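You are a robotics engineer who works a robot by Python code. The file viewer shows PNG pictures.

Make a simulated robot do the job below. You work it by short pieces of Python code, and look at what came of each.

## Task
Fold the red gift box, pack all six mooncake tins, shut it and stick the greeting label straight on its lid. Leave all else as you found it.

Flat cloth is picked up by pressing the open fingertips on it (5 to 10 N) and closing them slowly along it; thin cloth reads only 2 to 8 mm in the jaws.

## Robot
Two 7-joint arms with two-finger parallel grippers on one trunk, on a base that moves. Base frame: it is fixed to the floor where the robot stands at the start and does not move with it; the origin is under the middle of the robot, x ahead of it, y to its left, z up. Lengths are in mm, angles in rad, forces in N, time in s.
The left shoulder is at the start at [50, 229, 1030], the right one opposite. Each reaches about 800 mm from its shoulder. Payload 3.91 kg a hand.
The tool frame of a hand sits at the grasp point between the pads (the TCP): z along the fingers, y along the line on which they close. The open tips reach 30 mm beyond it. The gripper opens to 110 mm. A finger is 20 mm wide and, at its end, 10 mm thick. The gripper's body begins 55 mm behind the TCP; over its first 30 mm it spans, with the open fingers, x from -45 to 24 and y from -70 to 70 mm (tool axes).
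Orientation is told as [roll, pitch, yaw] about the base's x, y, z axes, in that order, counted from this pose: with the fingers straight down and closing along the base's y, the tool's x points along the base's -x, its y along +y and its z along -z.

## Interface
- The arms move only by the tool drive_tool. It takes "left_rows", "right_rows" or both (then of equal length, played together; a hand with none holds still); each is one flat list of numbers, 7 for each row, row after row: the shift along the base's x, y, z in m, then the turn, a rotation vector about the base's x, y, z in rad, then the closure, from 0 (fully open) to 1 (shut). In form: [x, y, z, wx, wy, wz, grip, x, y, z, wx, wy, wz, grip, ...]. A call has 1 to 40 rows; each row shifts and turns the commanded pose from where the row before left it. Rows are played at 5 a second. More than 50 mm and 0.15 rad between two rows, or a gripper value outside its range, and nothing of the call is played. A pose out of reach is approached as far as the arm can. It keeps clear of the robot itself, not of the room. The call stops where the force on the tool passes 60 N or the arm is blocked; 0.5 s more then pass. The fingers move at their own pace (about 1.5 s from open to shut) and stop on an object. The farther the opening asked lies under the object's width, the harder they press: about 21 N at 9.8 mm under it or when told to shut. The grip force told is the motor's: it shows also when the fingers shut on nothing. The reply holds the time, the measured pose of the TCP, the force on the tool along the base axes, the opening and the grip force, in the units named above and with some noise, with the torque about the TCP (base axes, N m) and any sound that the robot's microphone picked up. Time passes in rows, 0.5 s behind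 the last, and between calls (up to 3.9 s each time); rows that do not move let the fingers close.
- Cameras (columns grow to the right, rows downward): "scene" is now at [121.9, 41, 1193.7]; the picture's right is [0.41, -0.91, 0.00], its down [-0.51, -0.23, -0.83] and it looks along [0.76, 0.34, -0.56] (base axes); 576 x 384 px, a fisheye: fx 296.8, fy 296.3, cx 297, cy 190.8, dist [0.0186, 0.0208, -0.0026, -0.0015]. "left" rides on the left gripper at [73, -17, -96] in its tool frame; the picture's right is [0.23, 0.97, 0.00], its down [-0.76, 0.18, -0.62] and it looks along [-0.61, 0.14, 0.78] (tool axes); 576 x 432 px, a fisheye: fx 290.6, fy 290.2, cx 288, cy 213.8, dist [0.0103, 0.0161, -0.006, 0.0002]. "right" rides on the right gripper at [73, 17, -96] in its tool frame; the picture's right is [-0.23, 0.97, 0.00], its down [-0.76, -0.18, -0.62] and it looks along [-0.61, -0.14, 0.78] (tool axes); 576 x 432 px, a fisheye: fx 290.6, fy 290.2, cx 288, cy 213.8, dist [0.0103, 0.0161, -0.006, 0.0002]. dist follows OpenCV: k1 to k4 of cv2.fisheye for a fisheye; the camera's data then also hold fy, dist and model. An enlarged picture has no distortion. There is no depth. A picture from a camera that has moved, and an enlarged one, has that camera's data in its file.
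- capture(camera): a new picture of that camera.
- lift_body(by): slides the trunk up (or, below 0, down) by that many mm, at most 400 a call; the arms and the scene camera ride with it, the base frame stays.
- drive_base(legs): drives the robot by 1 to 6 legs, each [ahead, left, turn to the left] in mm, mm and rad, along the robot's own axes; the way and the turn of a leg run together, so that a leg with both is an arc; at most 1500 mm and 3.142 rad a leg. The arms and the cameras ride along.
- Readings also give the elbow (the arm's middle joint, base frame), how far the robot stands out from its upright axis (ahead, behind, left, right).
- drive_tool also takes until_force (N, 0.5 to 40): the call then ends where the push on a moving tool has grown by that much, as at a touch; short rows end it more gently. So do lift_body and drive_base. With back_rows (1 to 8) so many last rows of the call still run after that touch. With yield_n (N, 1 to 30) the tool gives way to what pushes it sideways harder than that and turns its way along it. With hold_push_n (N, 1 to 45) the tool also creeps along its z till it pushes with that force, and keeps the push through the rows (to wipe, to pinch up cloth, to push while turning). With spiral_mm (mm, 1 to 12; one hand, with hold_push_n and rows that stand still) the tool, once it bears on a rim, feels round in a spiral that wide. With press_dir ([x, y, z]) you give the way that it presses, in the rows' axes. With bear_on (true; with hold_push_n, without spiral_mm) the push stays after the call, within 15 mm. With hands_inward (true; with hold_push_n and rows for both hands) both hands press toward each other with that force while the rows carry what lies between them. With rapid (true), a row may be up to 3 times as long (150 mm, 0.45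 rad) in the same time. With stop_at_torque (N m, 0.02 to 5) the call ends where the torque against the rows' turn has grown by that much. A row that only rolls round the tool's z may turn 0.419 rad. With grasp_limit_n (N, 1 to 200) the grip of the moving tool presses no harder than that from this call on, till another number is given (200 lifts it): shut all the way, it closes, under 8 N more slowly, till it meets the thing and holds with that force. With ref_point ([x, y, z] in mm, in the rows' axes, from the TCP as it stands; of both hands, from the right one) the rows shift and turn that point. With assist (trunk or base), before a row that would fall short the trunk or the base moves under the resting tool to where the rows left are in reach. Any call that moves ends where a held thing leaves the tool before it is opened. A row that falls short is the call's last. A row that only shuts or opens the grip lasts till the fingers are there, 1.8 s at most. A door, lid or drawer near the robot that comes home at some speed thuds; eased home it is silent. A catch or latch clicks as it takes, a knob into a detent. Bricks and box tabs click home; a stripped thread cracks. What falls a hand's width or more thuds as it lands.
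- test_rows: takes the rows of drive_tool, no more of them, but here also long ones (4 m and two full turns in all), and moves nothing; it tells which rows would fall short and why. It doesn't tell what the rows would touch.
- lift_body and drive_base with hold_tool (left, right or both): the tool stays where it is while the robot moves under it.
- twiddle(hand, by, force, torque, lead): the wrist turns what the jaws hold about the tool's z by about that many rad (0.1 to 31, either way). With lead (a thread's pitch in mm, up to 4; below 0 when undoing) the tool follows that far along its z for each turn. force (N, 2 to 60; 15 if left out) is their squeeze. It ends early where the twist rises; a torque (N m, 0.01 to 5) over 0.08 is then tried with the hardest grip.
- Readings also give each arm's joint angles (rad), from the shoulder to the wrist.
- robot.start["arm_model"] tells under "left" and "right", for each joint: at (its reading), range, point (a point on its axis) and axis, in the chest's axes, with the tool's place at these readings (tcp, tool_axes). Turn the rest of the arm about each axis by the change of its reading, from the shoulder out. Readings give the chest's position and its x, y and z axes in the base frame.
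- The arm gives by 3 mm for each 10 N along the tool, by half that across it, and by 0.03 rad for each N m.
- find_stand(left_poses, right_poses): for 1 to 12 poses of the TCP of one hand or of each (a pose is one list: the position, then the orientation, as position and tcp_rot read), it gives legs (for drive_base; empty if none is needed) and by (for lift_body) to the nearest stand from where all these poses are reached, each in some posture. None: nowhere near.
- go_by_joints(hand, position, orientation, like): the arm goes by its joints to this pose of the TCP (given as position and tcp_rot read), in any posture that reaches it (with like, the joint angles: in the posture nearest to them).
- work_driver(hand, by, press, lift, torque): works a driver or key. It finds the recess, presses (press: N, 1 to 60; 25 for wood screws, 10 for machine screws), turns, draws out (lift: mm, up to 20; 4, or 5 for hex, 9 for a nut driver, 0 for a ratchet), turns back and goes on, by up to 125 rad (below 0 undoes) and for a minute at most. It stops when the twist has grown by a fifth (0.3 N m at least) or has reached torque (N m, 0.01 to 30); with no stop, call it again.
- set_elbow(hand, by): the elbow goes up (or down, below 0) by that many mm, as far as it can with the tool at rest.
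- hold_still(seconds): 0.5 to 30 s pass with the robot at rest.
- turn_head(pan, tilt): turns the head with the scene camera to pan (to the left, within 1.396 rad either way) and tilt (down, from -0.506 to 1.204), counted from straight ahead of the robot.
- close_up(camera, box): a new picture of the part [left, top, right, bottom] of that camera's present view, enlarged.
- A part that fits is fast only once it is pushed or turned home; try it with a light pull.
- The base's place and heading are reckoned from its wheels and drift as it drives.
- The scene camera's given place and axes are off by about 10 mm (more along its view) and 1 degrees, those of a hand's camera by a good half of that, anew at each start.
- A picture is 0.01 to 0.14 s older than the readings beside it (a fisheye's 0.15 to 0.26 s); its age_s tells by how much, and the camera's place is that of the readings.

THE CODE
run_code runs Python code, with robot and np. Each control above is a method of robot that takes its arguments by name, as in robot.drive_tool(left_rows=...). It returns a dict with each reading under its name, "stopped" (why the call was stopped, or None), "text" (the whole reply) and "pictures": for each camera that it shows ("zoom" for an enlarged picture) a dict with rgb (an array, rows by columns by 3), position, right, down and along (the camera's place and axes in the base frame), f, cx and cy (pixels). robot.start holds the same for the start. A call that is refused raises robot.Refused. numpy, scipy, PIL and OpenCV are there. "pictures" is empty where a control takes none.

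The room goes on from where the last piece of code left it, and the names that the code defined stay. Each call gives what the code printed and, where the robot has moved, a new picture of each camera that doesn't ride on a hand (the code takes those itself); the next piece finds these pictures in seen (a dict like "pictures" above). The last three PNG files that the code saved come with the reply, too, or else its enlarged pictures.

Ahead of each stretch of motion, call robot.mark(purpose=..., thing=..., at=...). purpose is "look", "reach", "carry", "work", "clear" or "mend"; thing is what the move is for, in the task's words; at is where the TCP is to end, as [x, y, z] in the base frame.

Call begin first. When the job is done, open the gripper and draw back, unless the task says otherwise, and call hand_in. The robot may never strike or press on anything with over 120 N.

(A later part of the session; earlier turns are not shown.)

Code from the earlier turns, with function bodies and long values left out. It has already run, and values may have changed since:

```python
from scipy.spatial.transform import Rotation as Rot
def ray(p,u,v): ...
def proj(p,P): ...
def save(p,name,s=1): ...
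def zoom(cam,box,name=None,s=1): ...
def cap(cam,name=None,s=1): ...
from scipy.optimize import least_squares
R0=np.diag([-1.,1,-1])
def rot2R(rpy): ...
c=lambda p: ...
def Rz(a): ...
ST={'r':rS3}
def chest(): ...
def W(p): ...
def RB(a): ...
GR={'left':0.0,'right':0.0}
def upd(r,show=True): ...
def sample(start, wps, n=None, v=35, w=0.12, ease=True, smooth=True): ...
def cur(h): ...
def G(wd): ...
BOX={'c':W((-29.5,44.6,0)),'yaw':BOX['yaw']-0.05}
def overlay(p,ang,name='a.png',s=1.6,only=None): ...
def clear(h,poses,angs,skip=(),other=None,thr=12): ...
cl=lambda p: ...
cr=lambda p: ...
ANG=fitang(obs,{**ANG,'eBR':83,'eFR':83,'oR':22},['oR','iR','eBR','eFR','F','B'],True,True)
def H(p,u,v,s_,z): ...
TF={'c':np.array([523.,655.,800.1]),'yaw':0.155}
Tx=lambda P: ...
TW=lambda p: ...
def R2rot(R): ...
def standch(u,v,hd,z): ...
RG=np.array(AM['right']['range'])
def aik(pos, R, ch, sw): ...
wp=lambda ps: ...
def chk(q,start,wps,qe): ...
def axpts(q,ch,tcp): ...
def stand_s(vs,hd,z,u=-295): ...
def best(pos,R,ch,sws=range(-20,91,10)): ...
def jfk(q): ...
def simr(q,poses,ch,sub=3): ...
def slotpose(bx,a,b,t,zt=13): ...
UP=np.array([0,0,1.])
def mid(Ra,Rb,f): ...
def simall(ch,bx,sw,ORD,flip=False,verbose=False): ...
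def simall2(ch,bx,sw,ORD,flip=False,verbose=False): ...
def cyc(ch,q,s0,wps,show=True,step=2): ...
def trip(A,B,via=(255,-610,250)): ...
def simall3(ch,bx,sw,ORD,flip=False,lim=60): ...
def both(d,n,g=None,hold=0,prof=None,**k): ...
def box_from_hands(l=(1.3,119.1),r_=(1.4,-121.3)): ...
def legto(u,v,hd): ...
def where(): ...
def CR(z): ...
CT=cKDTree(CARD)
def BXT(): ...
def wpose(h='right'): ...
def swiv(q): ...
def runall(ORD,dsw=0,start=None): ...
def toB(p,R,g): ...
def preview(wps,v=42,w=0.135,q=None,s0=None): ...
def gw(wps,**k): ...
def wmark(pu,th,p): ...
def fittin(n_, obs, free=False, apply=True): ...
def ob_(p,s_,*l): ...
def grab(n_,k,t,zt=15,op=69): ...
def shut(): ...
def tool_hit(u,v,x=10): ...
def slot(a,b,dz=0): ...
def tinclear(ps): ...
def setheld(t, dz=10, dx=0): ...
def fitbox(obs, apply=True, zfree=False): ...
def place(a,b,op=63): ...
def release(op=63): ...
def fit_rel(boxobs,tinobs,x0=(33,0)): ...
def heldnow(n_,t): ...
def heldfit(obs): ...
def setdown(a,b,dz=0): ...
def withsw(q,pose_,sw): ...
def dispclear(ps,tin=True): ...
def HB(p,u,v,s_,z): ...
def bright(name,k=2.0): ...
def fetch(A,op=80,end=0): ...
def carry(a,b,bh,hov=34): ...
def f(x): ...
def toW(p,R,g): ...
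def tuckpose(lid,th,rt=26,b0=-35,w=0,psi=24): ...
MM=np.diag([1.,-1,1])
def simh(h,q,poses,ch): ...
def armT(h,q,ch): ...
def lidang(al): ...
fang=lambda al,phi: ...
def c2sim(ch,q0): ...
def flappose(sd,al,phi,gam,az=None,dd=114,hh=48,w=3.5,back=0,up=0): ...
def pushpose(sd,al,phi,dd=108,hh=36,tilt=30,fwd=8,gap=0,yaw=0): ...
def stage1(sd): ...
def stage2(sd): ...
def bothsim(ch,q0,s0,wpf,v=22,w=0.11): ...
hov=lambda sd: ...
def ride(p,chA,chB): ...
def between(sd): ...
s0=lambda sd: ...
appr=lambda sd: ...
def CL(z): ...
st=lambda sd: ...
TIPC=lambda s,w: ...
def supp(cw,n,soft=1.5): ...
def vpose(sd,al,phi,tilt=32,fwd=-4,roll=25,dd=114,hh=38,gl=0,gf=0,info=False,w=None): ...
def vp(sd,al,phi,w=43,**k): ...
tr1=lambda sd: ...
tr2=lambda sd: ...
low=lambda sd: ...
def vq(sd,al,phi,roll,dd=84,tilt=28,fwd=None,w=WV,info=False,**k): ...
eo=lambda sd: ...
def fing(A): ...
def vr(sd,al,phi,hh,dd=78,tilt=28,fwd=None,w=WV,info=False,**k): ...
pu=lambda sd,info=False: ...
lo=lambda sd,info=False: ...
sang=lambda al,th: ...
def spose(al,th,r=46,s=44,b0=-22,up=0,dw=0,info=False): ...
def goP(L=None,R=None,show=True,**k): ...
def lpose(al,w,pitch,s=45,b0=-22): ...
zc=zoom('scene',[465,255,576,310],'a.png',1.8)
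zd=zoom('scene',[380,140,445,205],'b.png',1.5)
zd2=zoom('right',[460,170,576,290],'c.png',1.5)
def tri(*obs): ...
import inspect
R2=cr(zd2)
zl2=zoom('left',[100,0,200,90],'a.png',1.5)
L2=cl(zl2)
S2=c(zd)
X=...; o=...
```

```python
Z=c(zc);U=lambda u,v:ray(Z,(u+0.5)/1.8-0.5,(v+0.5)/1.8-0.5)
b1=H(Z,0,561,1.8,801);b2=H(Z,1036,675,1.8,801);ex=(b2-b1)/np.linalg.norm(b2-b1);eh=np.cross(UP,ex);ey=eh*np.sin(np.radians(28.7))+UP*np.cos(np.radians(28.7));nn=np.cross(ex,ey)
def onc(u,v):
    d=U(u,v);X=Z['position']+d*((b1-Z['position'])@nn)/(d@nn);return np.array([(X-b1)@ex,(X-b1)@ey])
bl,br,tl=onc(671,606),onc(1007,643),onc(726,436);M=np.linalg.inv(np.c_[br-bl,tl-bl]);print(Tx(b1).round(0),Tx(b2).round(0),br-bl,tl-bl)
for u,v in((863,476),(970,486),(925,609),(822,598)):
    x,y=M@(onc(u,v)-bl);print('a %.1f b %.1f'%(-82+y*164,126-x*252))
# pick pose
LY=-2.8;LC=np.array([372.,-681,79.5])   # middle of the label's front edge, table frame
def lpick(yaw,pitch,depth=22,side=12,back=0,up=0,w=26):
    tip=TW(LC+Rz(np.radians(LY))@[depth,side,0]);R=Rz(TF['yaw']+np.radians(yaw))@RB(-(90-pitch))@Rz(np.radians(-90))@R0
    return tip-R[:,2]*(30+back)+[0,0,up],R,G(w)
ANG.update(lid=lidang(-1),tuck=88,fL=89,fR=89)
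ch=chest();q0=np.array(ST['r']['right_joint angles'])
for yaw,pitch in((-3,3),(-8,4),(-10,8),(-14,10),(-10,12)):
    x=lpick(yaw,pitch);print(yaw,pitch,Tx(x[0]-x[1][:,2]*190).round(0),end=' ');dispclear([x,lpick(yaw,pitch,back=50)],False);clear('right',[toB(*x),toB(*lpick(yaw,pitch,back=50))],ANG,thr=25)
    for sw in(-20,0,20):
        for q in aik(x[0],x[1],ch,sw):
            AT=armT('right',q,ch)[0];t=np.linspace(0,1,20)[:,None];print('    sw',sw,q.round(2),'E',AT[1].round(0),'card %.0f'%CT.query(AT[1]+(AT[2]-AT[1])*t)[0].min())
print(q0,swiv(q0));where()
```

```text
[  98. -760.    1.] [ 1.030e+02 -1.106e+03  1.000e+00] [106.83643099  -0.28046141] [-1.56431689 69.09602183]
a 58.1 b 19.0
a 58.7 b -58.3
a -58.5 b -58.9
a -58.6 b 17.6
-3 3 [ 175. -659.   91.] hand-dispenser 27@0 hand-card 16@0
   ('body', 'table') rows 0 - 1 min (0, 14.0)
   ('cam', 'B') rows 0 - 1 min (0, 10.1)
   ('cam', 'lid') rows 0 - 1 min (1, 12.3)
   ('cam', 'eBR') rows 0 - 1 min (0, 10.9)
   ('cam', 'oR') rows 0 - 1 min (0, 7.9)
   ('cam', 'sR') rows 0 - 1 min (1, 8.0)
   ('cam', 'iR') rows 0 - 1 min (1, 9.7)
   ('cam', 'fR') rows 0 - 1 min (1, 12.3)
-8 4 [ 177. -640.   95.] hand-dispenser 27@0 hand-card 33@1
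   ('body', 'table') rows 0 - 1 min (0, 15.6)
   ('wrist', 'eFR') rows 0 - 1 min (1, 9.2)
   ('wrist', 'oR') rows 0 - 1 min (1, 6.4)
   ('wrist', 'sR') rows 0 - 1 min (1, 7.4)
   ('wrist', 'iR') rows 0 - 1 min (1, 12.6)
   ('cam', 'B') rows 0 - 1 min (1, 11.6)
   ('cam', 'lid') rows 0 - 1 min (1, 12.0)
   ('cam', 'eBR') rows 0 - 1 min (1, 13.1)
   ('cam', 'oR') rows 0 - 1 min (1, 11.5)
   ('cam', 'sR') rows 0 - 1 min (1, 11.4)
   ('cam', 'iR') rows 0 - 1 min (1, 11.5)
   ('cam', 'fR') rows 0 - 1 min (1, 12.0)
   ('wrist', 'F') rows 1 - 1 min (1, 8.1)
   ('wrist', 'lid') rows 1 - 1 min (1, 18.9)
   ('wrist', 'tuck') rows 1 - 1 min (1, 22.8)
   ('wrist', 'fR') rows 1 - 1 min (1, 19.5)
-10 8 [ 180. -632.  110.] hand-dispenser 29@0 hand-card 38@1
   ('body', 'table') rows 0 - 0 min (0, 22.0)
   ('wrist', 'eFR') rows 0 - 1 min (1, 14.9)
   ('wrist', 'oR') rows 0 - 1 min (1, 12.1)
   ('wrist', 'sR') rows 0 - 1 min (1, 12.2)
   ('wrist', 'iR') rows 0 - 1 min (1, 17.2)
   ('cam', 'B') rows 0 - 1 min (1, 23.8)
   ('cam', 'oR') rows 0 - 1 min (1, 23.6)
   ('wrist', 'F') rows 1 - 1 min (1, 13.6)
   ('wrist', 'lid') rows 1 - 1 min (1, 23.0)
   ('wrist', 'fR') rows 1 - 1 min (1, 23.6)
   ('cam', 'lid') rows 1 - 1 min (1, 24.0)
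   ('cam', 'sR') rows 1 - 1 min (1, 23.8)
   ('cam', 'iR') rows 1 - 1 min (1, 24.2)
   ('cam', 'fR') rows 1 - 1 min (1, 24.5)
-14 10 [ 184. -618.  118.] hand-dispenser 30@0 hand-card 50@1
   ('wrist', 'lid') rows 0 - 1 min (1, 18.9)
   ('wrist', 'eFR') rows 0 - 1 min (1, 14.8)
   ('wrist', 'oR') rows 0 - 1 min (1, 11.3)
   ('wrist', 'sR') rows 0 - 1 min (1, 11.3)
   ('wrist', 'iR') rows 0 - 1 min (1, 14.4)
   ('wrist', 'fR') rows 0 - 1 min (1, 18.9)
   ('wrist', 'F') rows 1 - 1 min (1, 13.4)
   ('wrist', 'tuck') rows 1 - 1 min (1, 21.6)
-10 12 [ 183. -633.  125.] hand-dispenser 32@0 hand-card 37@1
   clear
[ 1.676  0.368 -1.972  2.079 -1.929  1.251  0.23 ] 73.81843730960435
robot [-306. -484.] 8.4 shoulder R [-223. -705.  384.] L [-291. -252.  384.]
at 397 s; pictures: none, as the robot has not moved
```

```python
def scan(x,ch,sws=range(-60,121,15),h='right'):
    for sw in sws:
        for q in aik(x[0],x[1],ch,sw):
            AT=armT('right',q,ch)[0];t=np.linspace(0,1,20)[:,None];mg=np.minimum(q-RG[:,0],RG[:,1]-q)
            print('    sw',sw,q.round(2),'E',AT[1].round(0),'card %.0f'%CT.query(np.vstack([AT[1]+(AT[2]-AT[1])*t,AT[0]+(AT[1]-AT[0])*t]))[0].min(),'mg %.2f'%mg.min())
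x=lpick(-9,10)
for dz in(0,-80,-160):
    print('dz',dz);scan(x,(ch[0]+[0,0,dz],ch[1]))
```

```text
dz 0
    sw 45 [ 1.53  0.45 -2.49  1.42 -0.04 -1.22 -2.21] E [  75. -786.  356.] card 63 mg 0.08
    sw 60 [ 1.39  0.57 -2.22  1.42 -0.17 -1.21 -2.4 ] E [  60. -818.  325.] card 57 mg 0.35
    sw 75 [ 1.21  0.65 -1.92  1.42 -0.3  -1.17 -2.58] E [  39. -840.  287.] card 54 mg 0.42
    sw 75 [ 1.21  0.65 -1.92  1.42  2.84  1.17  0.56] E [  39. -840.  287.] card 54 mg 0.02
    sw 90 [ 1.    0.68 -1.59  1.42 -0.42 -1.1  -2.76] E [  14. -850.  248.] card 52 mg 0.25
    sw 90 [ 1.    0.68 -1.59  1.42  2.72  1.1   0.39] E [  14. -850.  248.] card 52 mg 0.14
    sw 105 [ 0.79  0.65 -1.25  1.42 -0.53 -1.03 -2.93] E [ -12. -849.  208.] card 54 mg 0.07
    sw 105 [ 0.79  0.65 -1.25  1.42  2.61  1.03  0.21] E [ -12. -849.  208.] card 54 mg 0.25
    sw 120 [ 0.61  0.58 -0.95  1.42  2.51  0.93  0.04] E [ -39. -835.  171.] card 57 mg 0.35
dz -80
    sw 45 [ 1.76  0.51 -2.52  1.62  0.06 -1.22 -2.29] E [  69. -803.  341.] card 60 mg 0.04
    sw 60 [ 1.61  0.64 -2.26  1.62 -0.04 -1.22 -2.5 ] E [  57. -839.  302.] card 52 mg 0.31
    sw 75 [ 1.4   0.74 -1.94  1.62 -0.15 -1.2  -2.7 ] E [  40. -863.  257.] card 47 mg 0.30
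    sw 90 [ 1.15  0.77 -1.58  1.62 -0.25 -1.17 -2.9 ] E [  19. -873.  208.] card 45 mg 0.10
    sw 105 [ 0.9   0.74 -1.22  1.62  2.8   1.11  0.04] E [  -4. -870.  160.] card 45 mg 0.07
    sw 120 [ 0.69  0.65 -0.9   1.62 -0.43 -1.04  2.97] E [ -28. -853.  114.] card 48 mg 0.03
    sw 120 [ 0.69  0.65 -0.9   1.62  2.72  1.04 -0.17] E [ -28. -853.  114.] card 48 mg 0.15
dz -160
    sw 45 [ 1.99  0.54 -2.55  1.74  0.19 -1.17 -2.39] E [  50. -816.  320.] card 58 mg 0.02
    sw 60 [ 1.83  0.69 -2.28  1.74  0.11 -1.2  -2.6 ] E [  45. -853.  276.] card 50 mg 0.28
    sw 75 [ 1.6   0.79 -1.96  1.74  0.02 -1.22 -2.82] E [  35. -877.  224.] card 43 mg 0.18
    sw 120 [ 0.81  0.7  -0.87  1.74 -0.24 -1.15  2.81] E [ -10. -862.   63.] card 38 mg 0.19
at 397 s; pictures: none, as the robot has not moved
```

```python
def aikh(h,pos,R,ch,sw):
    if h=='right': return aik(pos,R,ch,sw)
    cp,cR=ch;return aik(MM@cR.T@(pos-cp),MM@cR.T@R@MM,(np.zeros(3),np.eye(3)),sw)
def Rlab(h,yaw,pitch,camleft=True): return Rz(yaw)@RB(-(90-pitch))@Rz(np.radians(-90 if camleft else 90))@R0
def lplace(ryaw,pitch,hgt=24,depth=22,side=12):
    R=Rlab('',BOX['yaw']+np.radians(ryaw),pitch);tip=W((-57+depth,-20+side,75+hgt));return tip-R[:,2]*30,R,1
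def best(h,x,ch,sign):
    o=[]
    for sw in range(15,121,8):
        for q in aikh(h,x[0],x[1],ch,sw):
            if np.sign(q[5])!=sign: continue
            AT=armT(h,q,ch)[0];t=np.linspace(0,1,12)[:,None];mg=np.minimum(q-RG[:,0],RG[:,1]-q).min()
            cc=CT.query(np.vstack([AT[1]+(AT[2]-AT[1])*t,AT[0]+(AT[1]-AT[0])*t]))[0].min()
            o.append((min(mg,(cc-50)/100),sw,q,cc))
    return max(o,key=lambda x:x[0]) if o else None
xp=lpick(-11,11);xq=lplace(-8,22)
res=[]
for h in('left','right'):
  for u in(-306,-370,-430):
    for v in(-334,-410,-484,-560,-640,-720):
      for hd in(-40,-20,8.4,30):
        ch_=standch(u,v,hd,384)
        for sg in(1,-1):
            a=best(h,xp,ch_,sg)
            if not a: continue
            b=best(h,xq,ch_,sg)
            res.append((min(a[0],b[0] if b else -1),h,u,v,hd,sg,a,b))
res.sort(key=lambda x:-x[0])
for r_ in res[:14]+[r for r in res if r[2:5]==(-306,-484,8.4)]:
    a,b=r_[6:];print('%.2f'%r_[0],r_[1:6],a[1],a[2].round(2),'%.0f'%a[3],'|',(b[1],b[2].round(2)) if b else None)
print(Tx(xq[0]-xq[1][:,2]*190))
```

```text
0.38 ('right', -430, -410, 8.4, -1) 55 [ 1.28  0.4  -2.16  0.65 -0.17 -0.64 -2.31] 88 | (71, array([ 1.47,  0.44, -2.19,  1.98,  0.07, -1.58, -2.54]))
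0.37 ('right', -430, -334, 8.4, -1) 55 [ 1.25  0.51 -2.11  0.58 -0.38 -0.52 -2.16] 92 | (71, array([ 1.45,  0.72, -2.2 ,  2.1 , -0.1 , -1.48, -2.6 ]))
0.36 ('right', -430, -484, 8.4, -1) 55 [ 1.28  0.24 -2.2   0.58 -0.02 -0.71 -2.41] 86 | (71, array([ 1.47,  0.19, -2.15,  1.81,  0.21, -1.6 , -2.52]))
0.36 ('right', -306, -410, -20, -1) 63 [ 1.29 -0.03 -2.18  0.75 -0.21 -0.71 -2.41] 86 | (79, array([ 1.39, -0.04, -2.16,  1.98,  0.02, -1.62, -2.64]))
0.31 ('right', -306, -334, -20, -1) 63 [ 1.28  0.09 -2.14  0.71 -0.38 -0.59 -2.3 ] 90 | (79, array([ 1.38,  0.24, -2.18,  2.11, -0.13, -1.52, -2.7 ]))
0.26 ('left', -430, -720, -20, -1) 95 [ 1.01  0.57 -1.39  0.93 -0.59 -0.55  0.44] 93 | (63, array([-0.15,  1.56, -0.71,  2.25, -0.49, -1.09,  0.52]))
0.25 ('right', -370, -334, 8.4, -1) 55 [ 1.35  0.73 -2.18  1.08 -0.33 -0.79 -2.25] 87 | (71, array([ 1.44,  0.68, -2.3 ,  2.26, -0.14, -1.68, -2.53]))
0.25 ('right', -430, -410, 30, -1) 55 [ 1.27  1.08 -2.07  1.19 -0.27 -0.89 -2.29] 82 | (87, array([ 1.03,  1.01, -1.8 ,  2.25, -0.21, -1.75, -2.72]))
0.25 ('right', -370, -484, 8.4, -1) 55 [ 1.39  0.42 -2.26  1.08 -0.04 -1.   -2.38] 75 | (63, array([ 1.57,  0.05, -2.29,  1.96,  0.35, -1.75, -2.3 ]))
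0.24 ('left', -430, -640, -20, -1) 63 [ 1.27  0.3  -2.07  0.73 -0.26 -0.67  0.76] 93 | (71, array([ 1.2 ,  1.29, -2.03,  2.28, -0.35, -1.37,  0.47]))
0.23 ('left', -370, -484, -20, -1) 95 [ 1.11 -0.12 -1.63  0.35 -0.39 -0.69  0.44] 93 | (119, array([ 0.59,  0.71, -1.37,  2.23, -0.48, -1.77,  0.02]))
0.23 ('right', -370, -410, 8.4, -1) 55 [ 1.38  0.59 -2.23  1.12 -0.18 -0.92 -2.33] 80 | (87, array([ 1.25,  0.5 , -2.02,  2.13, -0.1 , -1.78, -2.69]))
0.23 ('right', -430, -560, 8.4, 1) 103 [ 1.1   0.01 -1.4   0.26  2.6   0.62  0.44] 86 | (55, array([ 1.61, -0.15, -2.31,  1.58, -2.63,  1.5 ,  0.78]))
0.23 ('right', -430, -560, 8.4, -1) 55 [ 1.2  -0.02 -2.23  0.26  0.15 -0.64 -2.52] 86 | (71, array([ 1.46, -0.04, -2.12,  1.58,  0.32, -1.58, -2.55]))
0.14 ('right', -306, -484, 8.4, -1) 55 [ 1.45  0.52 -2.32  1.42 -0.07 -1.23 -2.35] 64 | (55, array([ 1.65, -0.18, -2.4 ,  2.07,  0.57, -1.86, -2.02]))
0.12 ('right', -306, -484, 8.4, 1) 119 [ 0.64  0.58 -0.98  1.42  2.55  0.98  0.03] 62 | (55, array([ 1.65, -0.18, -2.4 ,  2.07, -2.57,  1.86,  1.12]))
[ -94.41079503 -454.54718016  181.41345055]
at 397 s; pictures: none, as the robot has not moved
```

```python
chN=standch(-400,-425,8.4,384)
def fkW(q,ch):
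    a,b,_,_=jfk(np.array(q));return ch[0]+ch[1]@a,ch[1]@b,GR['right']
for back,up in((70,70),(110,90),(150,110)):
  pre=lpick(-11,11,back=back,up=up)
  for sw in(55,70):
    for qt in aik(pre[0],pre[1],chN,sw):
        if qt[5]>0: continue
        ps=[fkW(q0+(qt-q0)*t,chN) for t in np.linspace(0,1,25)]
        print(back,up,sw,qt.round(2),'tips',[Tx(p[0]+30*p[1][:,2]).round(0).tolist() for p in ps[::4]]);dispclear(ps,False);clear('right',[toB(*p) for p in ps],ANG,thr=30)
```

```text
70 70 55 [ 1.67  0.67 -2.34  1.53 -0.01 -1.09 -2.45] tips [[-16.0, -412.0, 86.0], [-49.0, -376.0, 70.0], [-29.0, -330.0, 90.0], [57.0, -311.0, 122.0], [180.0, -358.0, 148.0], [288.0, -482.0, 159.0], [327.0, -657.0, 163.0]]
hand-dispenser 71@24 hand-card 31@24
   ('f+', 'F') rows 8 - 8 min (8, 28.4)
   ('f+', 'eFL') rows 8 - 8 min (8, 29.2)
   ('f+', 'oL') rows 8 - 9 min (8, 27.8)
   ('f-', 'F') rows 13 - 13 min (13, 25.7)
   ('f-', 'eFL') rows 13 - 14 min (13, 27.1)
   ('f-', 'oL') rows 13 - 14 min (13, 24.4)
   ('f-', 'sL') rows 13 - 14 min (13, 25.0)
   ('f-', 'iL') rows 13 - 14 min (13, 27.2)
   ('body', 'lid') rows 17 - 20 min (20, 27.0)
   ('body', 'fR') rows 20 - 20 min (20, 29.6)
   ('body', 'oR') rows 21 - 21 min (21, 29.0)
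   ('body', 'sR') rows 21 - 21 min (21, 29.0)
70 70 70 [ 1.48  0.77 -2.02  1.53 -0.1  -1.08 -2.66] tips [[-16.0, -412.0, 86.0], [-48.0, -365.0, 78.0], [-26.0, -313.0, 110.0], [63.0, -295.0, 155.0], [188.0, -347.0, 184.0], [293.0, -478.0, 185.0], [327.0, -657.0, 163.0]]
hand-dispenser 71@24 hand-card 31@24
   clear
110 90 55 [ 1.8   0.72 -2.4   1.74  0.03 -1.21 -2.47] tips [[-16.0, -412.0, 86.0], [-59.0, -378.0, 75.0], [-48.0, -332.0, 103.0], [30.0, -311.0, 144.0], [150.0, -355.0, 176.0], [254.0, -477.0, 189.0], [289.0, -649.0, 190.0]]
hand-dispenser 118@24 hand-card 44@24
   clear
110 90 70 [ 1.58  0.84 -2.08  1.74 -0.06 -1.21 -2.68] tips [[-16.0, -412.0, 86.0], [-58.0, -367.0, 83.0], [-45.0, -314.0, 123.0], [37.0, -296.0, 177.0], [158.0, -347.0, 212.0], [260.0, -476.0, 214.0], [289.0, -649.0, 190.0]]
hand-dispenser 118@24 hand-card 44@24
   clear
150 110 55 [ 1.92  0.75 -2.46  1.94  0.07 -1.32 -2.48] tips [[-16.0, -412.0, 86.0], [-68.0, -379.0, 80.0], [-66.0, -332.0, 116.0], [6.0, -310.0, 165.0], [121.0, -352.0, 202.0], [221.0, -473.0, 217.0], [250.0, -642.0, 218.0]]
hand-dispenser 166@24 hand-card 64@24
   clear
150 110 70 [ 1.68  0.89 -2.13  1.94 -0.01 -1.32 -2.7 ] tips [[-16.0, -412.0, 86.0], [-68.0, -368.0, 88.0], [-63.0, -316.0, 136.0], [12.0, -297.0, 198.0], [129.0, -347.0, 239.0], [226.0, -473.0, 243.0], [250.0, -642.0, 218.0]]
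hand-dispenser 166@24 hand-card 64@24
   clear
at 397 s; pictures: none, as the robot has not moved
```

```python
ch=chest();LN=toB(*ride((*wpose('left'),GR['left']),ch,chN))
for tipT,yaw,pit in(((150,-520,190),10,50),((190,-570,200),10,45),((200,-580,220),20,40)):
    R=Rlab('',TF['yaw']+np.radians(yaw),pit);midN=(TW(tipT)-R[:,2]*30,R,G(28));mid0=ride(midN,chN,ch)
    p0,R0_=wpose();ps=sample((p0,R0_,GR['right']),[(p0+[0,0,45]+0.15*(mid0[0]-p0),None,None),mid0],v=35,w=0.12);Q,Er=simr(q0,[p[:2] for p in ps],ch);qm=Q[-1]
    print(tipT,len(ps),Er.max().round(1),qm.round(2),'sw %.0f'%swiv(qm),armT('right',qm,ch)[0].round(0).tolist());dispclear(ps,False);clear('right',[toB(*p) for p in ps],ANG,thr=18,other=cur('left'))
    pre=lpick(-11,11,back=85,up=70)
    for sw in(62,):
      for qt in aik(pre[0],pre[1],chN,sw):
        if qt[5]>0: continue
        ps=[(*fkW(qm+(qt-qm)*t,chN)[:2],G(28)) for t in np.linspace(0,1,25)]
        print('   ',qt.round(2),'tips',[Tx(p[0]+30*p[1][:,2]).round(0).tolist() for p in ps[::4]]);dispclear(ps,False);clear('right',[toB(*p) for p in ps],ANG,thr=30,other=LN)
```

```text
(150, -520, 190) 8 0.7 [ 1.87  0.81 -2.01  2.08 -2.22  1.1  -0.11] sw 73 [[-223.0, -705.0, 384.0], [25.0, -882.0, 443.0], [104.0, -605.0, 359.0]]
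hand-dispenser 181@7 hand-card 92@7
   clear
    [ 1.61  0.74 -2.22  1.6  -0.05 -1.14 -2.54] tips [[150.0, -520.0, 190.0], [108.0, -459.0, 151.0], [100.0, -406.0, 163.0], [145.0, -386.0, 195.0], [225.0, -424.0, 215.0], [295.0, -522.0, 202.0], [313.0, -654.0, 166.0]]
hand-dispenser 85@24 hand-card 33@24
   clear
(190, -570, 200) 10 0.7 [ 1.87  0.95 -2.02  2.02 -2.3   0.98 -0.23] sw 75 [[-223.0, -705.0, 384.0], [-1.0, -917.0, 432.0], [130.0, -657.0, 356.0]]
hand-dispenser 155@9 hand-card 35@9
   clear
    [ 1.61  0.74 -2.22  1.6  -0.05 -1.14 -2.54] tips [[190.0, -570.0, 200.0], [153.0, -499.0, 163.0], [144.0, -443.0, 175.0], [180.0, -424.0, 205.0], [246.0, -458.0, 221.0], [302.0, -542.0, 206.0], [313.0, -654.0, 166.0]]
hand-dispenser 85@24 hand-card 33@24
   clear
(200, -580, 220) 11 0.7 [ 1.87  1.08 -2.    2.02 -2.29  0.79 -0.47] sw 78 [[-223.0, -705.0, 384.0], [-28.0, -943.0, 424.0], [135.0, -698.0, 362.0]]
hand-dispenser 154@10 hand-card 12@10
   clear
    [ 1.61  0.74 -2.22  1.6  -0.05 -1.14 -2.54] tips [[200.0, -580.0, 220.0], [171.0, -511.0, 195.0], [170.0, -463.0, 208.0], [205.0, -452.0, 231.0], [261.0, -486.0, 237.0], [307.0, -559.0, 212.0], [313.0, -654.0, 166.0]]
hand-dispenser 85@24 hand-card 33@24
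   clear
at 397 s; pictures: none, as the robot has not moved
```

```python
R=Rlab('',TF['yaw']+np.radians(10),50);midN=(TW((150,-520,190))-R[:,2]*30,R,G(28));mid0=ride(midN,chN,ch)
p0,R0_=wpose()
wmark('reach','greeting label',lpick(-11,11)[0])
r=gw([(p0+[0,0,45]+0.15*(mid0[0]-p0),R0_,GR['right']),mid0],v=33,w=0.12)
r=upd(robot.drive_base(legs=[legto(-400,-425,8.4)]));where()
z1=zoom('scene',[260,170,420,300]);overlay(c(z1),ANG,'a.png',1.8,only=['F','lid','sL','sR'])
z2=zoom('scene',[380,130,520,290],'b.png',1.8)
```

```text
t 399.5 None tipT [ 244.9 -578.8  188.5] tipB [  81.5 -150.2  188.5] off [ 1.1  1.6 -1.9] F [-0.1  0.1 -0.1] w 27.7 q [ 1.87  0.8  -2.01  2.07 -2.22  1.1  -0.11] sw 73 elb [  25. -882.  442.] chest z 1181.6
t 401.1 stopped: None
  left tcp [-84.5 241.7 170.8] tip [-73.8 223.4 149.6] z [ 0.36 -0.61 -0.71] F [-0.2 -0.5 -0.6] w 70.9 gF 0.0 q [ 1.68  1.08 -1.97  2.08 -1.6   0.5  -1.6 ] elb [-326.  585.  390.]
  right tcp [-22.2 -76.  212. ] tip [ -2.8 -75.3 189.1] z [ 0.64  0.02 -0.76] F [ 0.1 -0.3  0.2] w 27.7 gF 0.1 q [ 1.87  0.8  -2.01  2.08 -2.22  1.1  -0.11] elb [-261. -342.  441.]
  > stops so far: 1
robot [-397. -424.] 8.7 shoulder R [-317. -645.  382.] L [-385. -192.  382.]
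at 401 s; pictures: scene, a.png, b.png
```

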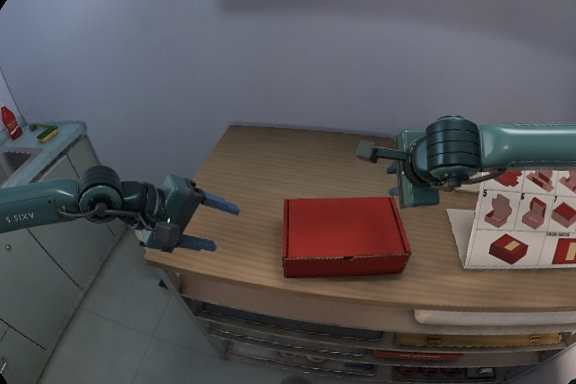

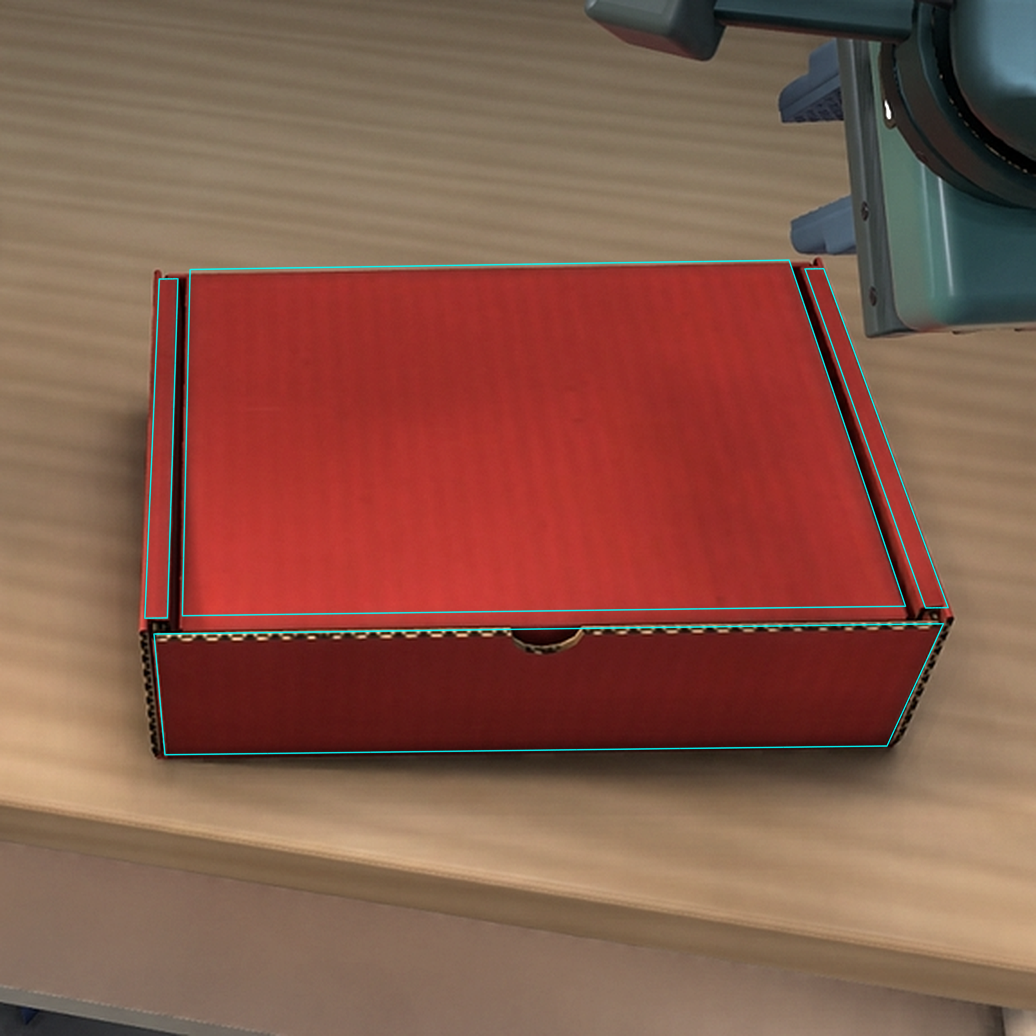

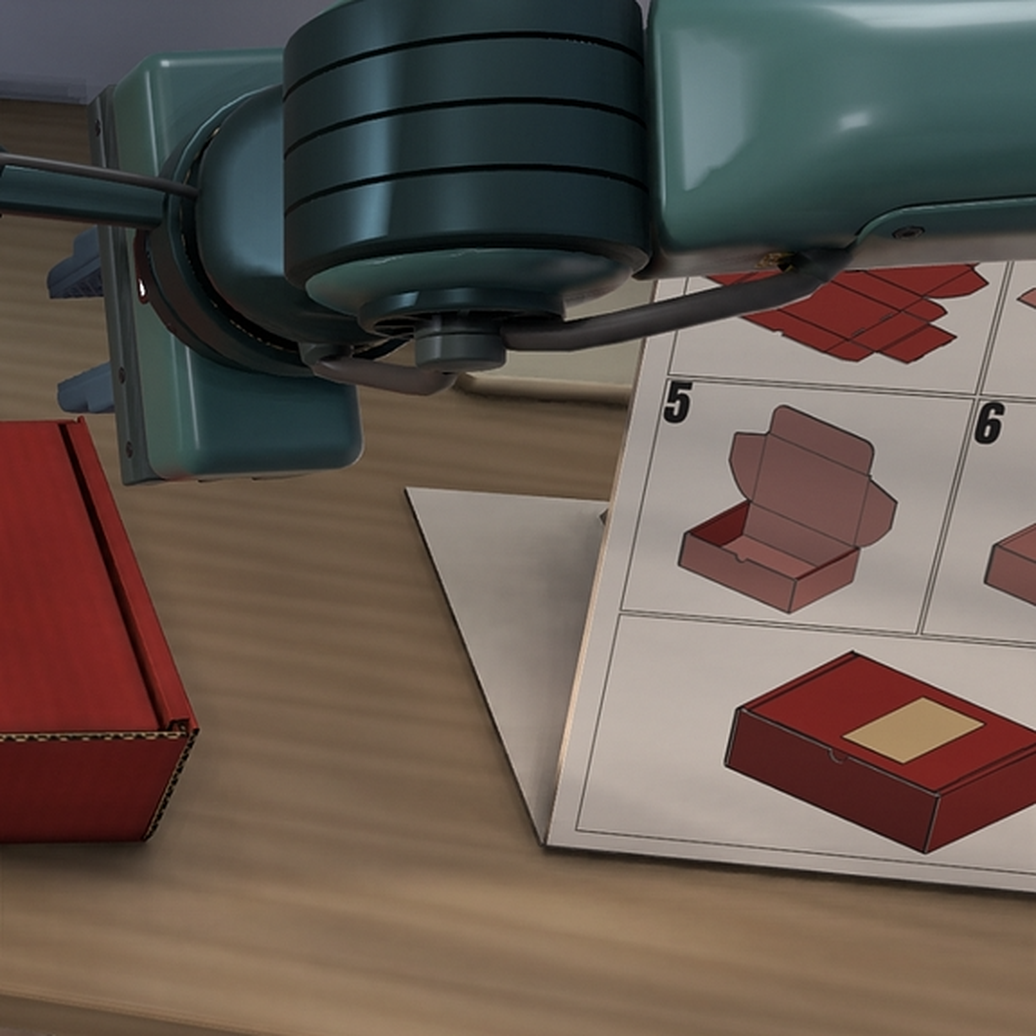

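```python
zbox=z1
print('card BL',Tx(H(c(z2),543,846,1.8,801)).round(0),'plate',Tx(H(c(z2),406,488,1.8,802)).round(0))
pr=cap('right','a.png',1.6)
ch=chest();qm=np.array(ST['r']['right_joint angles'])
pre=lpick(-14,11,back=85,up=62,side=22)
for qt in aik(pre[0],pre[1],ch,62):
    if qt[5]<0: break
ps=[(*fkW(qm+(qt-qm)*t,ch)[:2],G(28)) for t in np.linspace(0,1,25)]
print(qt.round(2),'tips',[Tx(p[0]+30*p[1][:,2]).round(0).tolist() for p in ps[::4]]);dispclear(ps,False);clear('right',[toB(*p) for p in ps],ANG,thr=30,other=cur('left'))
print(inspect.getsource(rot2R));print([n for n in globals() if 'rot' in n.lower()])
```

```text
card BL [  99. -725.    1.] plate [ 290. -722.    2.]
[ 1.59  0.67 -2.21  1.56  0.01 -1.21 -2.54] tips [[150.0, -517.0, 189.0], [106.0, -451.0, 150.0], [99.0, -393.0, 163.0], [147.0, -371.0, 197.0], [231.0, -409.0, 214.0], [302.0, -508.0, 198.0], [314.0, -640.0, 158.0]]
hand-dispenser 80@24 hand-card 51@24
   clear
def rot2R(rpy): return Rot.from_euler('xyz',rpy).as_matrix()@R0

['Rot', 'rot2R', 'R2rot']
at 401 s; pictures: a.png
```

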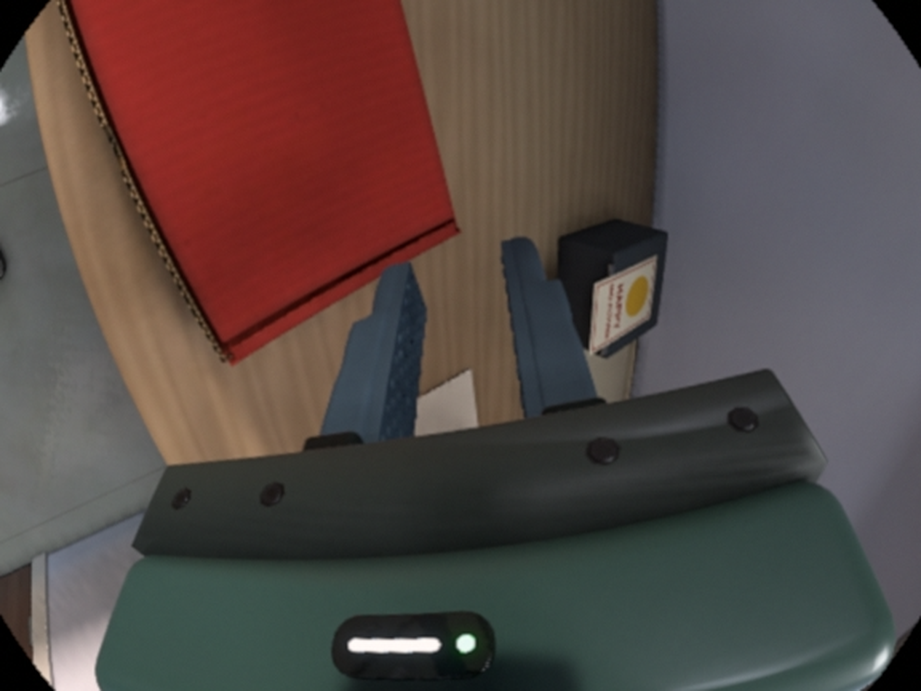

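```python
zA=zoom('right',[330,125,440,235])
r=upd(robot.go_by_joints(hand='right',position=[float(x) for x in pre[0]],orientation=[float(x) for x in R2rot(pre[1])],like=[float(x) for x in qt]))
p,R=wpose();print(Tx(p+30*R[:,2]).round(1),(p-pre[0]).round(1),Rot.from_matrix(R@pre[1].T).as_rotvec().round(3))
pr=cap('right','a.png',1.6);save(zA,'b.png',1.5)
```

```text
t 404.7 stopped: None
  left tcp [-84.6 241.7 170.7] tip [-73.9 223.5 149.4] z [ 0.35 -0.61 -0.71] F [-0.  -0.1  0.6] w 70.9 gF 0.1 q [ 1.69  1.07 -1.99  2.07 -1.6   0.49 -1.6 ] elb [-329.  587.  397.]
  right tcp [ 113.1 -209.5  163.2] tip [ 140.4 -220.5  157.4] z [ 0.91 -0.37 -0.19] F [-0.4  0.3  0. ] w 27.7 gF 0.0 q [ 1.57  0.68 -2.18  1.56 -0.   -1.21 -2.56] elb [-232. -318.  369.]
  > stops so far: 1
[ 313.1 -640.2  157.4] [-0.9 -0.5 -0.2] [-0.005  0.004  0.003]
at 405 s; pictures: scene, a.png, b.png
```

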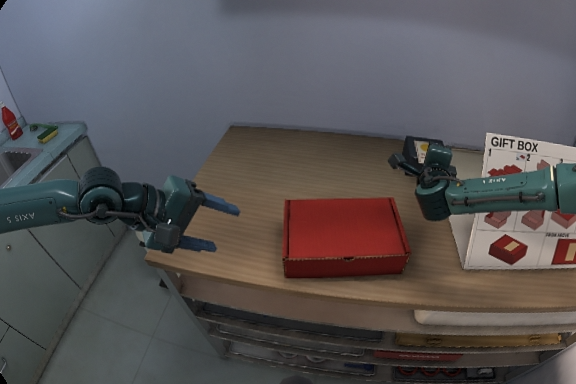

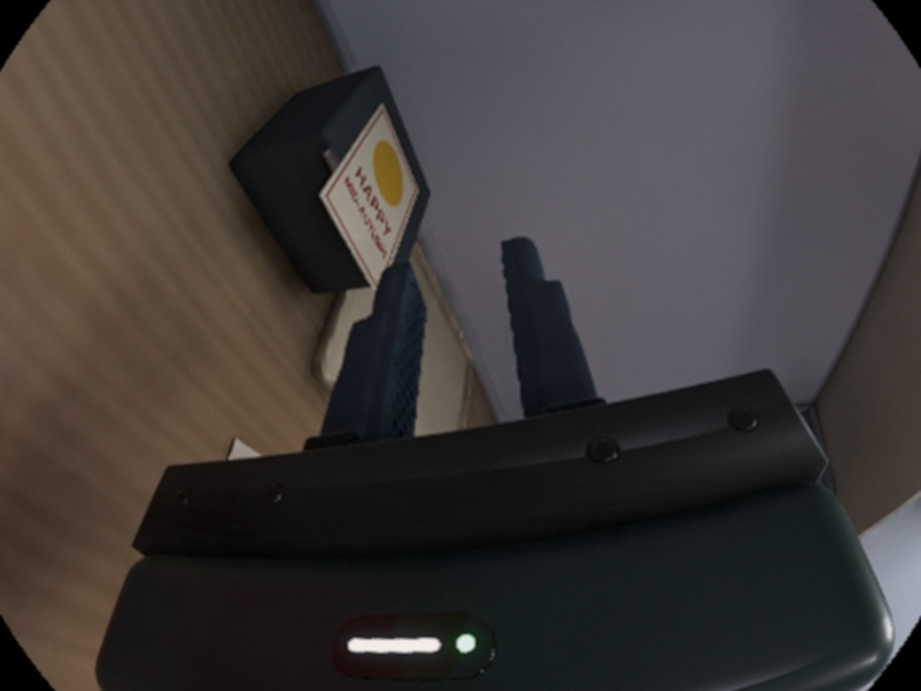

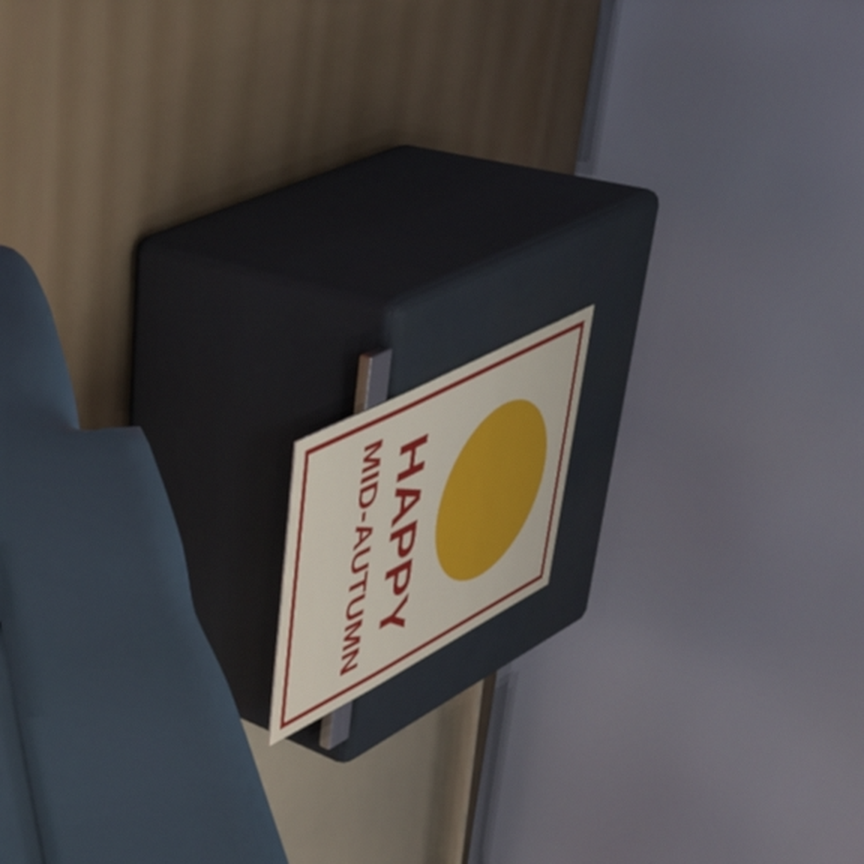

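```python
zB=zoom('right',[135,35,285,195],'a.png',1.8);bright('a.png',1.5)
zS=zoom('scene',[385,125,475,225],'b.png',1.5)
```

```text
at 405 s; pictures: a.png, b.png
```

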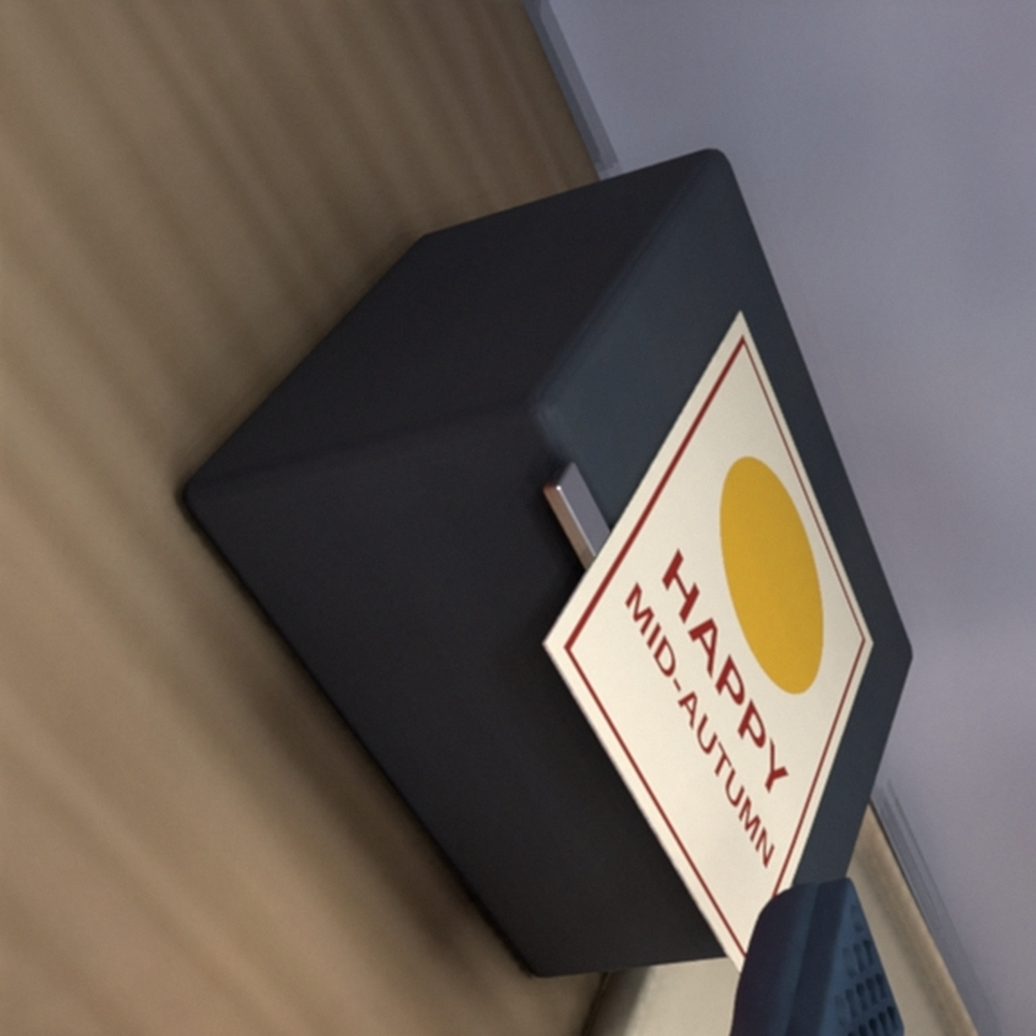

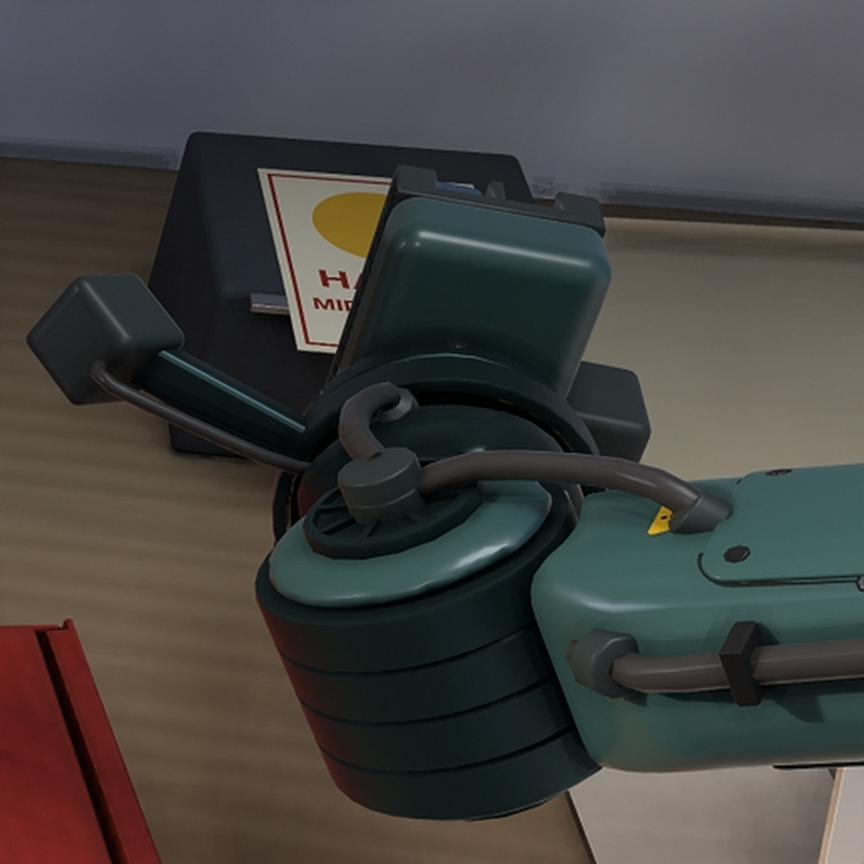

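```python
LO_=[(cr(zA),1.5,(1,1),594,305),(cr(zA),1.5,(1,-1),548,584),(cr(zA),1.5,(0,1),295,441),(cr(zA),1.5,(0,-1),270,745),(cr(zB),1.8,(1,1),740,311),(cr(zB),1.8,(1,-1),873,643),(cr(zB),1.8,(0,1),543,644),(c(zS),1.5,(1,1),258,169),(c(zS),1.5,(0,1),297,351)]
def fitlab(L,x0=(372,-681,79,-3,114,76),fix=False):
    def f(x):
        e=[]
        for p,s_,(i,j),u,v in L:
            X=TW(x[:3]+Rz(np.radians(x[3]))@[i*x[4],j*x[5]/2,0]);e+=list(((proj(p,X)+0.5)*s_-0.5-[u,v])/p['f']/s_*np.linalg.norm(X-p['position']))
        return np.r_[e,(x[4:]-[114.3,76.2])*(3 if fix else 0.02)]
    o=least_squares(f,np.array(x0,float));print(o.x.round(1),o.fun[:-2].round(1));return o.x
x=fitlab(LO_);x=fitlab(LO_[:7]);x=fitlab(LO_[4:]);x=fitlab(LO_[4:7],fix=True);x=fitlab(LO_,fix=True)
X,e=tri((cr(zA),1.5,371,355),(cr(zB),1.8,561,486),(c(zS),1.5,251,303));print('bar',Tx(X).round(1),e)
for z in(76,78): print(Tx(H(cr(zB),561,486,1.8,800.1+z)).round(1),Tx(H(cr(zB),543,644,1.8,800.1+z+1.5)).round(1))
```

```text
[ 381.1 -681.4   78.9   -3.   115.8   77.5] [-4.5 -1.2 -6.  -0.8 -2.1 -0.2 -3.9  0.3  3.3 -3.5  2.3 -1.9  4.7 -1.3
  0.9 -2.3  1.  -2.3]
[ 415.6 -706.7   55.5   -3.5  132.4   87. ] [-1.7 -1.1 -4.   0.3 -1.2 -0.1 -3.8  1.8  2.9 -0.8 -0.1 -3.2  5.8 -2.8]
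[ 379.  -680.6   76.1   -3.7  116.6   77.3] [ 0.5 -1.4 -0.5  0.2  1.2 -0.3  1.1  0.9 -0.3  1.1]
[ 376.  -678.4   77.8   -3.7  114.3   76.1] [ 0.  -0.8 -0.9  0.9  0.9  0. ]
[ 378.8 -679.6   80.7   -3.   114.3   76.3] [-4.7 -0.8 -6.1 -1.  -2.   0.1 -3.7 -0.1  3.6 -3.3  2.5 -1.9  5.  -1.1
  0.6 -1.8  0.6 -2.5]
bar [ 421.8 -638.9   67.6] [-5.1 -0.6  2.4 -1.9  1.9  0.5]
[ 405.6 -631.6   76. ] [ 377.7 -639.8   77.5]
[ 402.4 -630.    78. ] [ 374.9 -638.1   79.5]
at 405 s; pictures: none, as the robot has not moved
```

```python
LC=np.array([377.,-679.5,77.5]);LY=-3.4
ch=chest();qm=np.array(ST['r']['right_joint angles'])
for yaw,pit in((-8,9),(-10,10),(-9,8)):
    wps=[lpick(yaw,pit,back=40,side=9,up=-4,w=28),lpick(yaw,pit,side=9,w=28)]
    ps=sample((*wpose(),GR['right']),wps,v=15);Q,Er=simr(qm,[p[:2] for p in ps],ch);t=np.linspace(0,1,20)[:,None]
    cc=[CT.query(a[1]+(a[2]-a[1])*t)[0].min() for a in(armT('right',q,ch)[0] for q in Q)]
    print(yaw,pit,Q[-1].round(2),'forearm-card',np.round(cc),end=' ');dispclear(ps,False);clear('right',[toB(*p) for p in ps],ANG,thr=22)
```

```text
-8 9 [ 1.32  0.48 -2.2   0.87 -0.26 -0.78 -2.25] forearm-card [157. 144. 132. 120. 109.  99.  90.  84.  78.  73.  71.] hand-dispenser 25@10 hand-card 32@10
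   ('wrist', 'F') rows 5 - 5 min (5, 21.8)
   ('wrist', 'oR') rows 5 - 7 min (6, 19.4)
   ('wrist', 'sR') rows 5 - 7 min (6, 19.6)
   ('cam', 'B') rows 6 - 7 min (7, 21.3)
   ('cam', 'oR') rows 6 - 8 min (7, 21.0)
   ('cam', 'sR') rows 6 - 7 min (7, 21.5)
   ('cam', 'lid') rows 7 - 7 min (7, 21.5)
   ('cam', 'iR') rows 7 - 7 min (7, 21.9)
   ('body', 'table') rows 9 - 10 min (9, 21.7)
-10 10 [ 1.32  0.47 -2.19  0.87 -0.19 -0.79 -2.31] forearm-card [157. 146. 135. 124. 114. 105.  97.  91.  85.  80.  78.] hand-dispenser 26@10 hand-card 39@6
   ('body', 'oR') rows 2 - 2 min (2, 20.6)
   ('body', 'sR') rows 2 - 2 min (2, 20.6)
   ('wrist', 'F') rows 5 - 6 min (5, 20.7)
   ('wrist', 'eFR') rows 5 - 7 min (6, 21.0)
   ('wrist', 'oR') rows 5 - 8 min (6, 17.7)
   ('wrist', 'sR') rows 5 - 8 min (6, 17.7)
   ('wrist', 'iR') rows 6 - 6 min (6, 21.4)
-9 8 [ 1.31  0.47 -2.2   0.85 -0.26 -0.8  -2.25] forearm-card [157. 145. 133. 122. 111. 102.  93.  87.  81.  77.  74.] hand-dispenser 25@10 hand-card 36@10
   ('body', 'oR') rows 2 - 2 min (2, 21.5)
   ('body', 'sR') rows 2 - 2 min (2, 21.5)
   ('wrist', 'F') rows 4 - 6 min (5, 15.2)
   ('wrist', 'eFR') rows 4 - 8 min (6, 16.1)
   ('wrist', 'oR') rows 4 - 10 min (6, 12.4)
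   ('wrist', 'sR') rows 4 - 10 min (6, 12.4)
   ('wrist', 'iR') rows 5 - 7 min (6, 17.8)
   ('cam', 'B') rows 6 - 9 min (7, 18.5)
   ('cam', 'lid') rows 6 - 8 min (7, 18.9)
   ('cam', 'eBR') rows 6 - 8 min (7, 20.1)
   ('cam', 'oR') rows 6 - 9 min (7, 18.0)
   ('cam', 'sR') rows 6 - 8 min (7, 18.7)
   ('cam', 'iR') rows 6 - 8 min (7, 18.9)
   ('cam', 'fR') rows 6 - 8 min (7, 19.8)
   ('body', 'table') rows 7 - 10 min (10, 20.0)
at 405 s; pictures: none, as the robot has not moved
```

```python
r=gw([lpick(-10,10,back=36,side=9,up=-4,w=28)],v=15,until_force=8)
zC=zoom('right',[210,70,370,250],'a.png',1.8);bright('a.png',1.5)
zS2=zoom('scene',[375,130,495,260],'b.png',1.5)
```

```text
t 409.9 None tipT [ 366.1 -665.8   81.5] tipB [ 189.4 -253.3   81.5] off [1.5 0.2 1.6] F [-0.2 -0.7  0.4] w 27.7 q [ 1.34  0.58 -2.13  1.12 -0.22 -0.93 -2.38] sw 60 elb [ -37. -760.  310.] chest z 1182.5
at 410 s; pictures: scene, a.png, b.png
```

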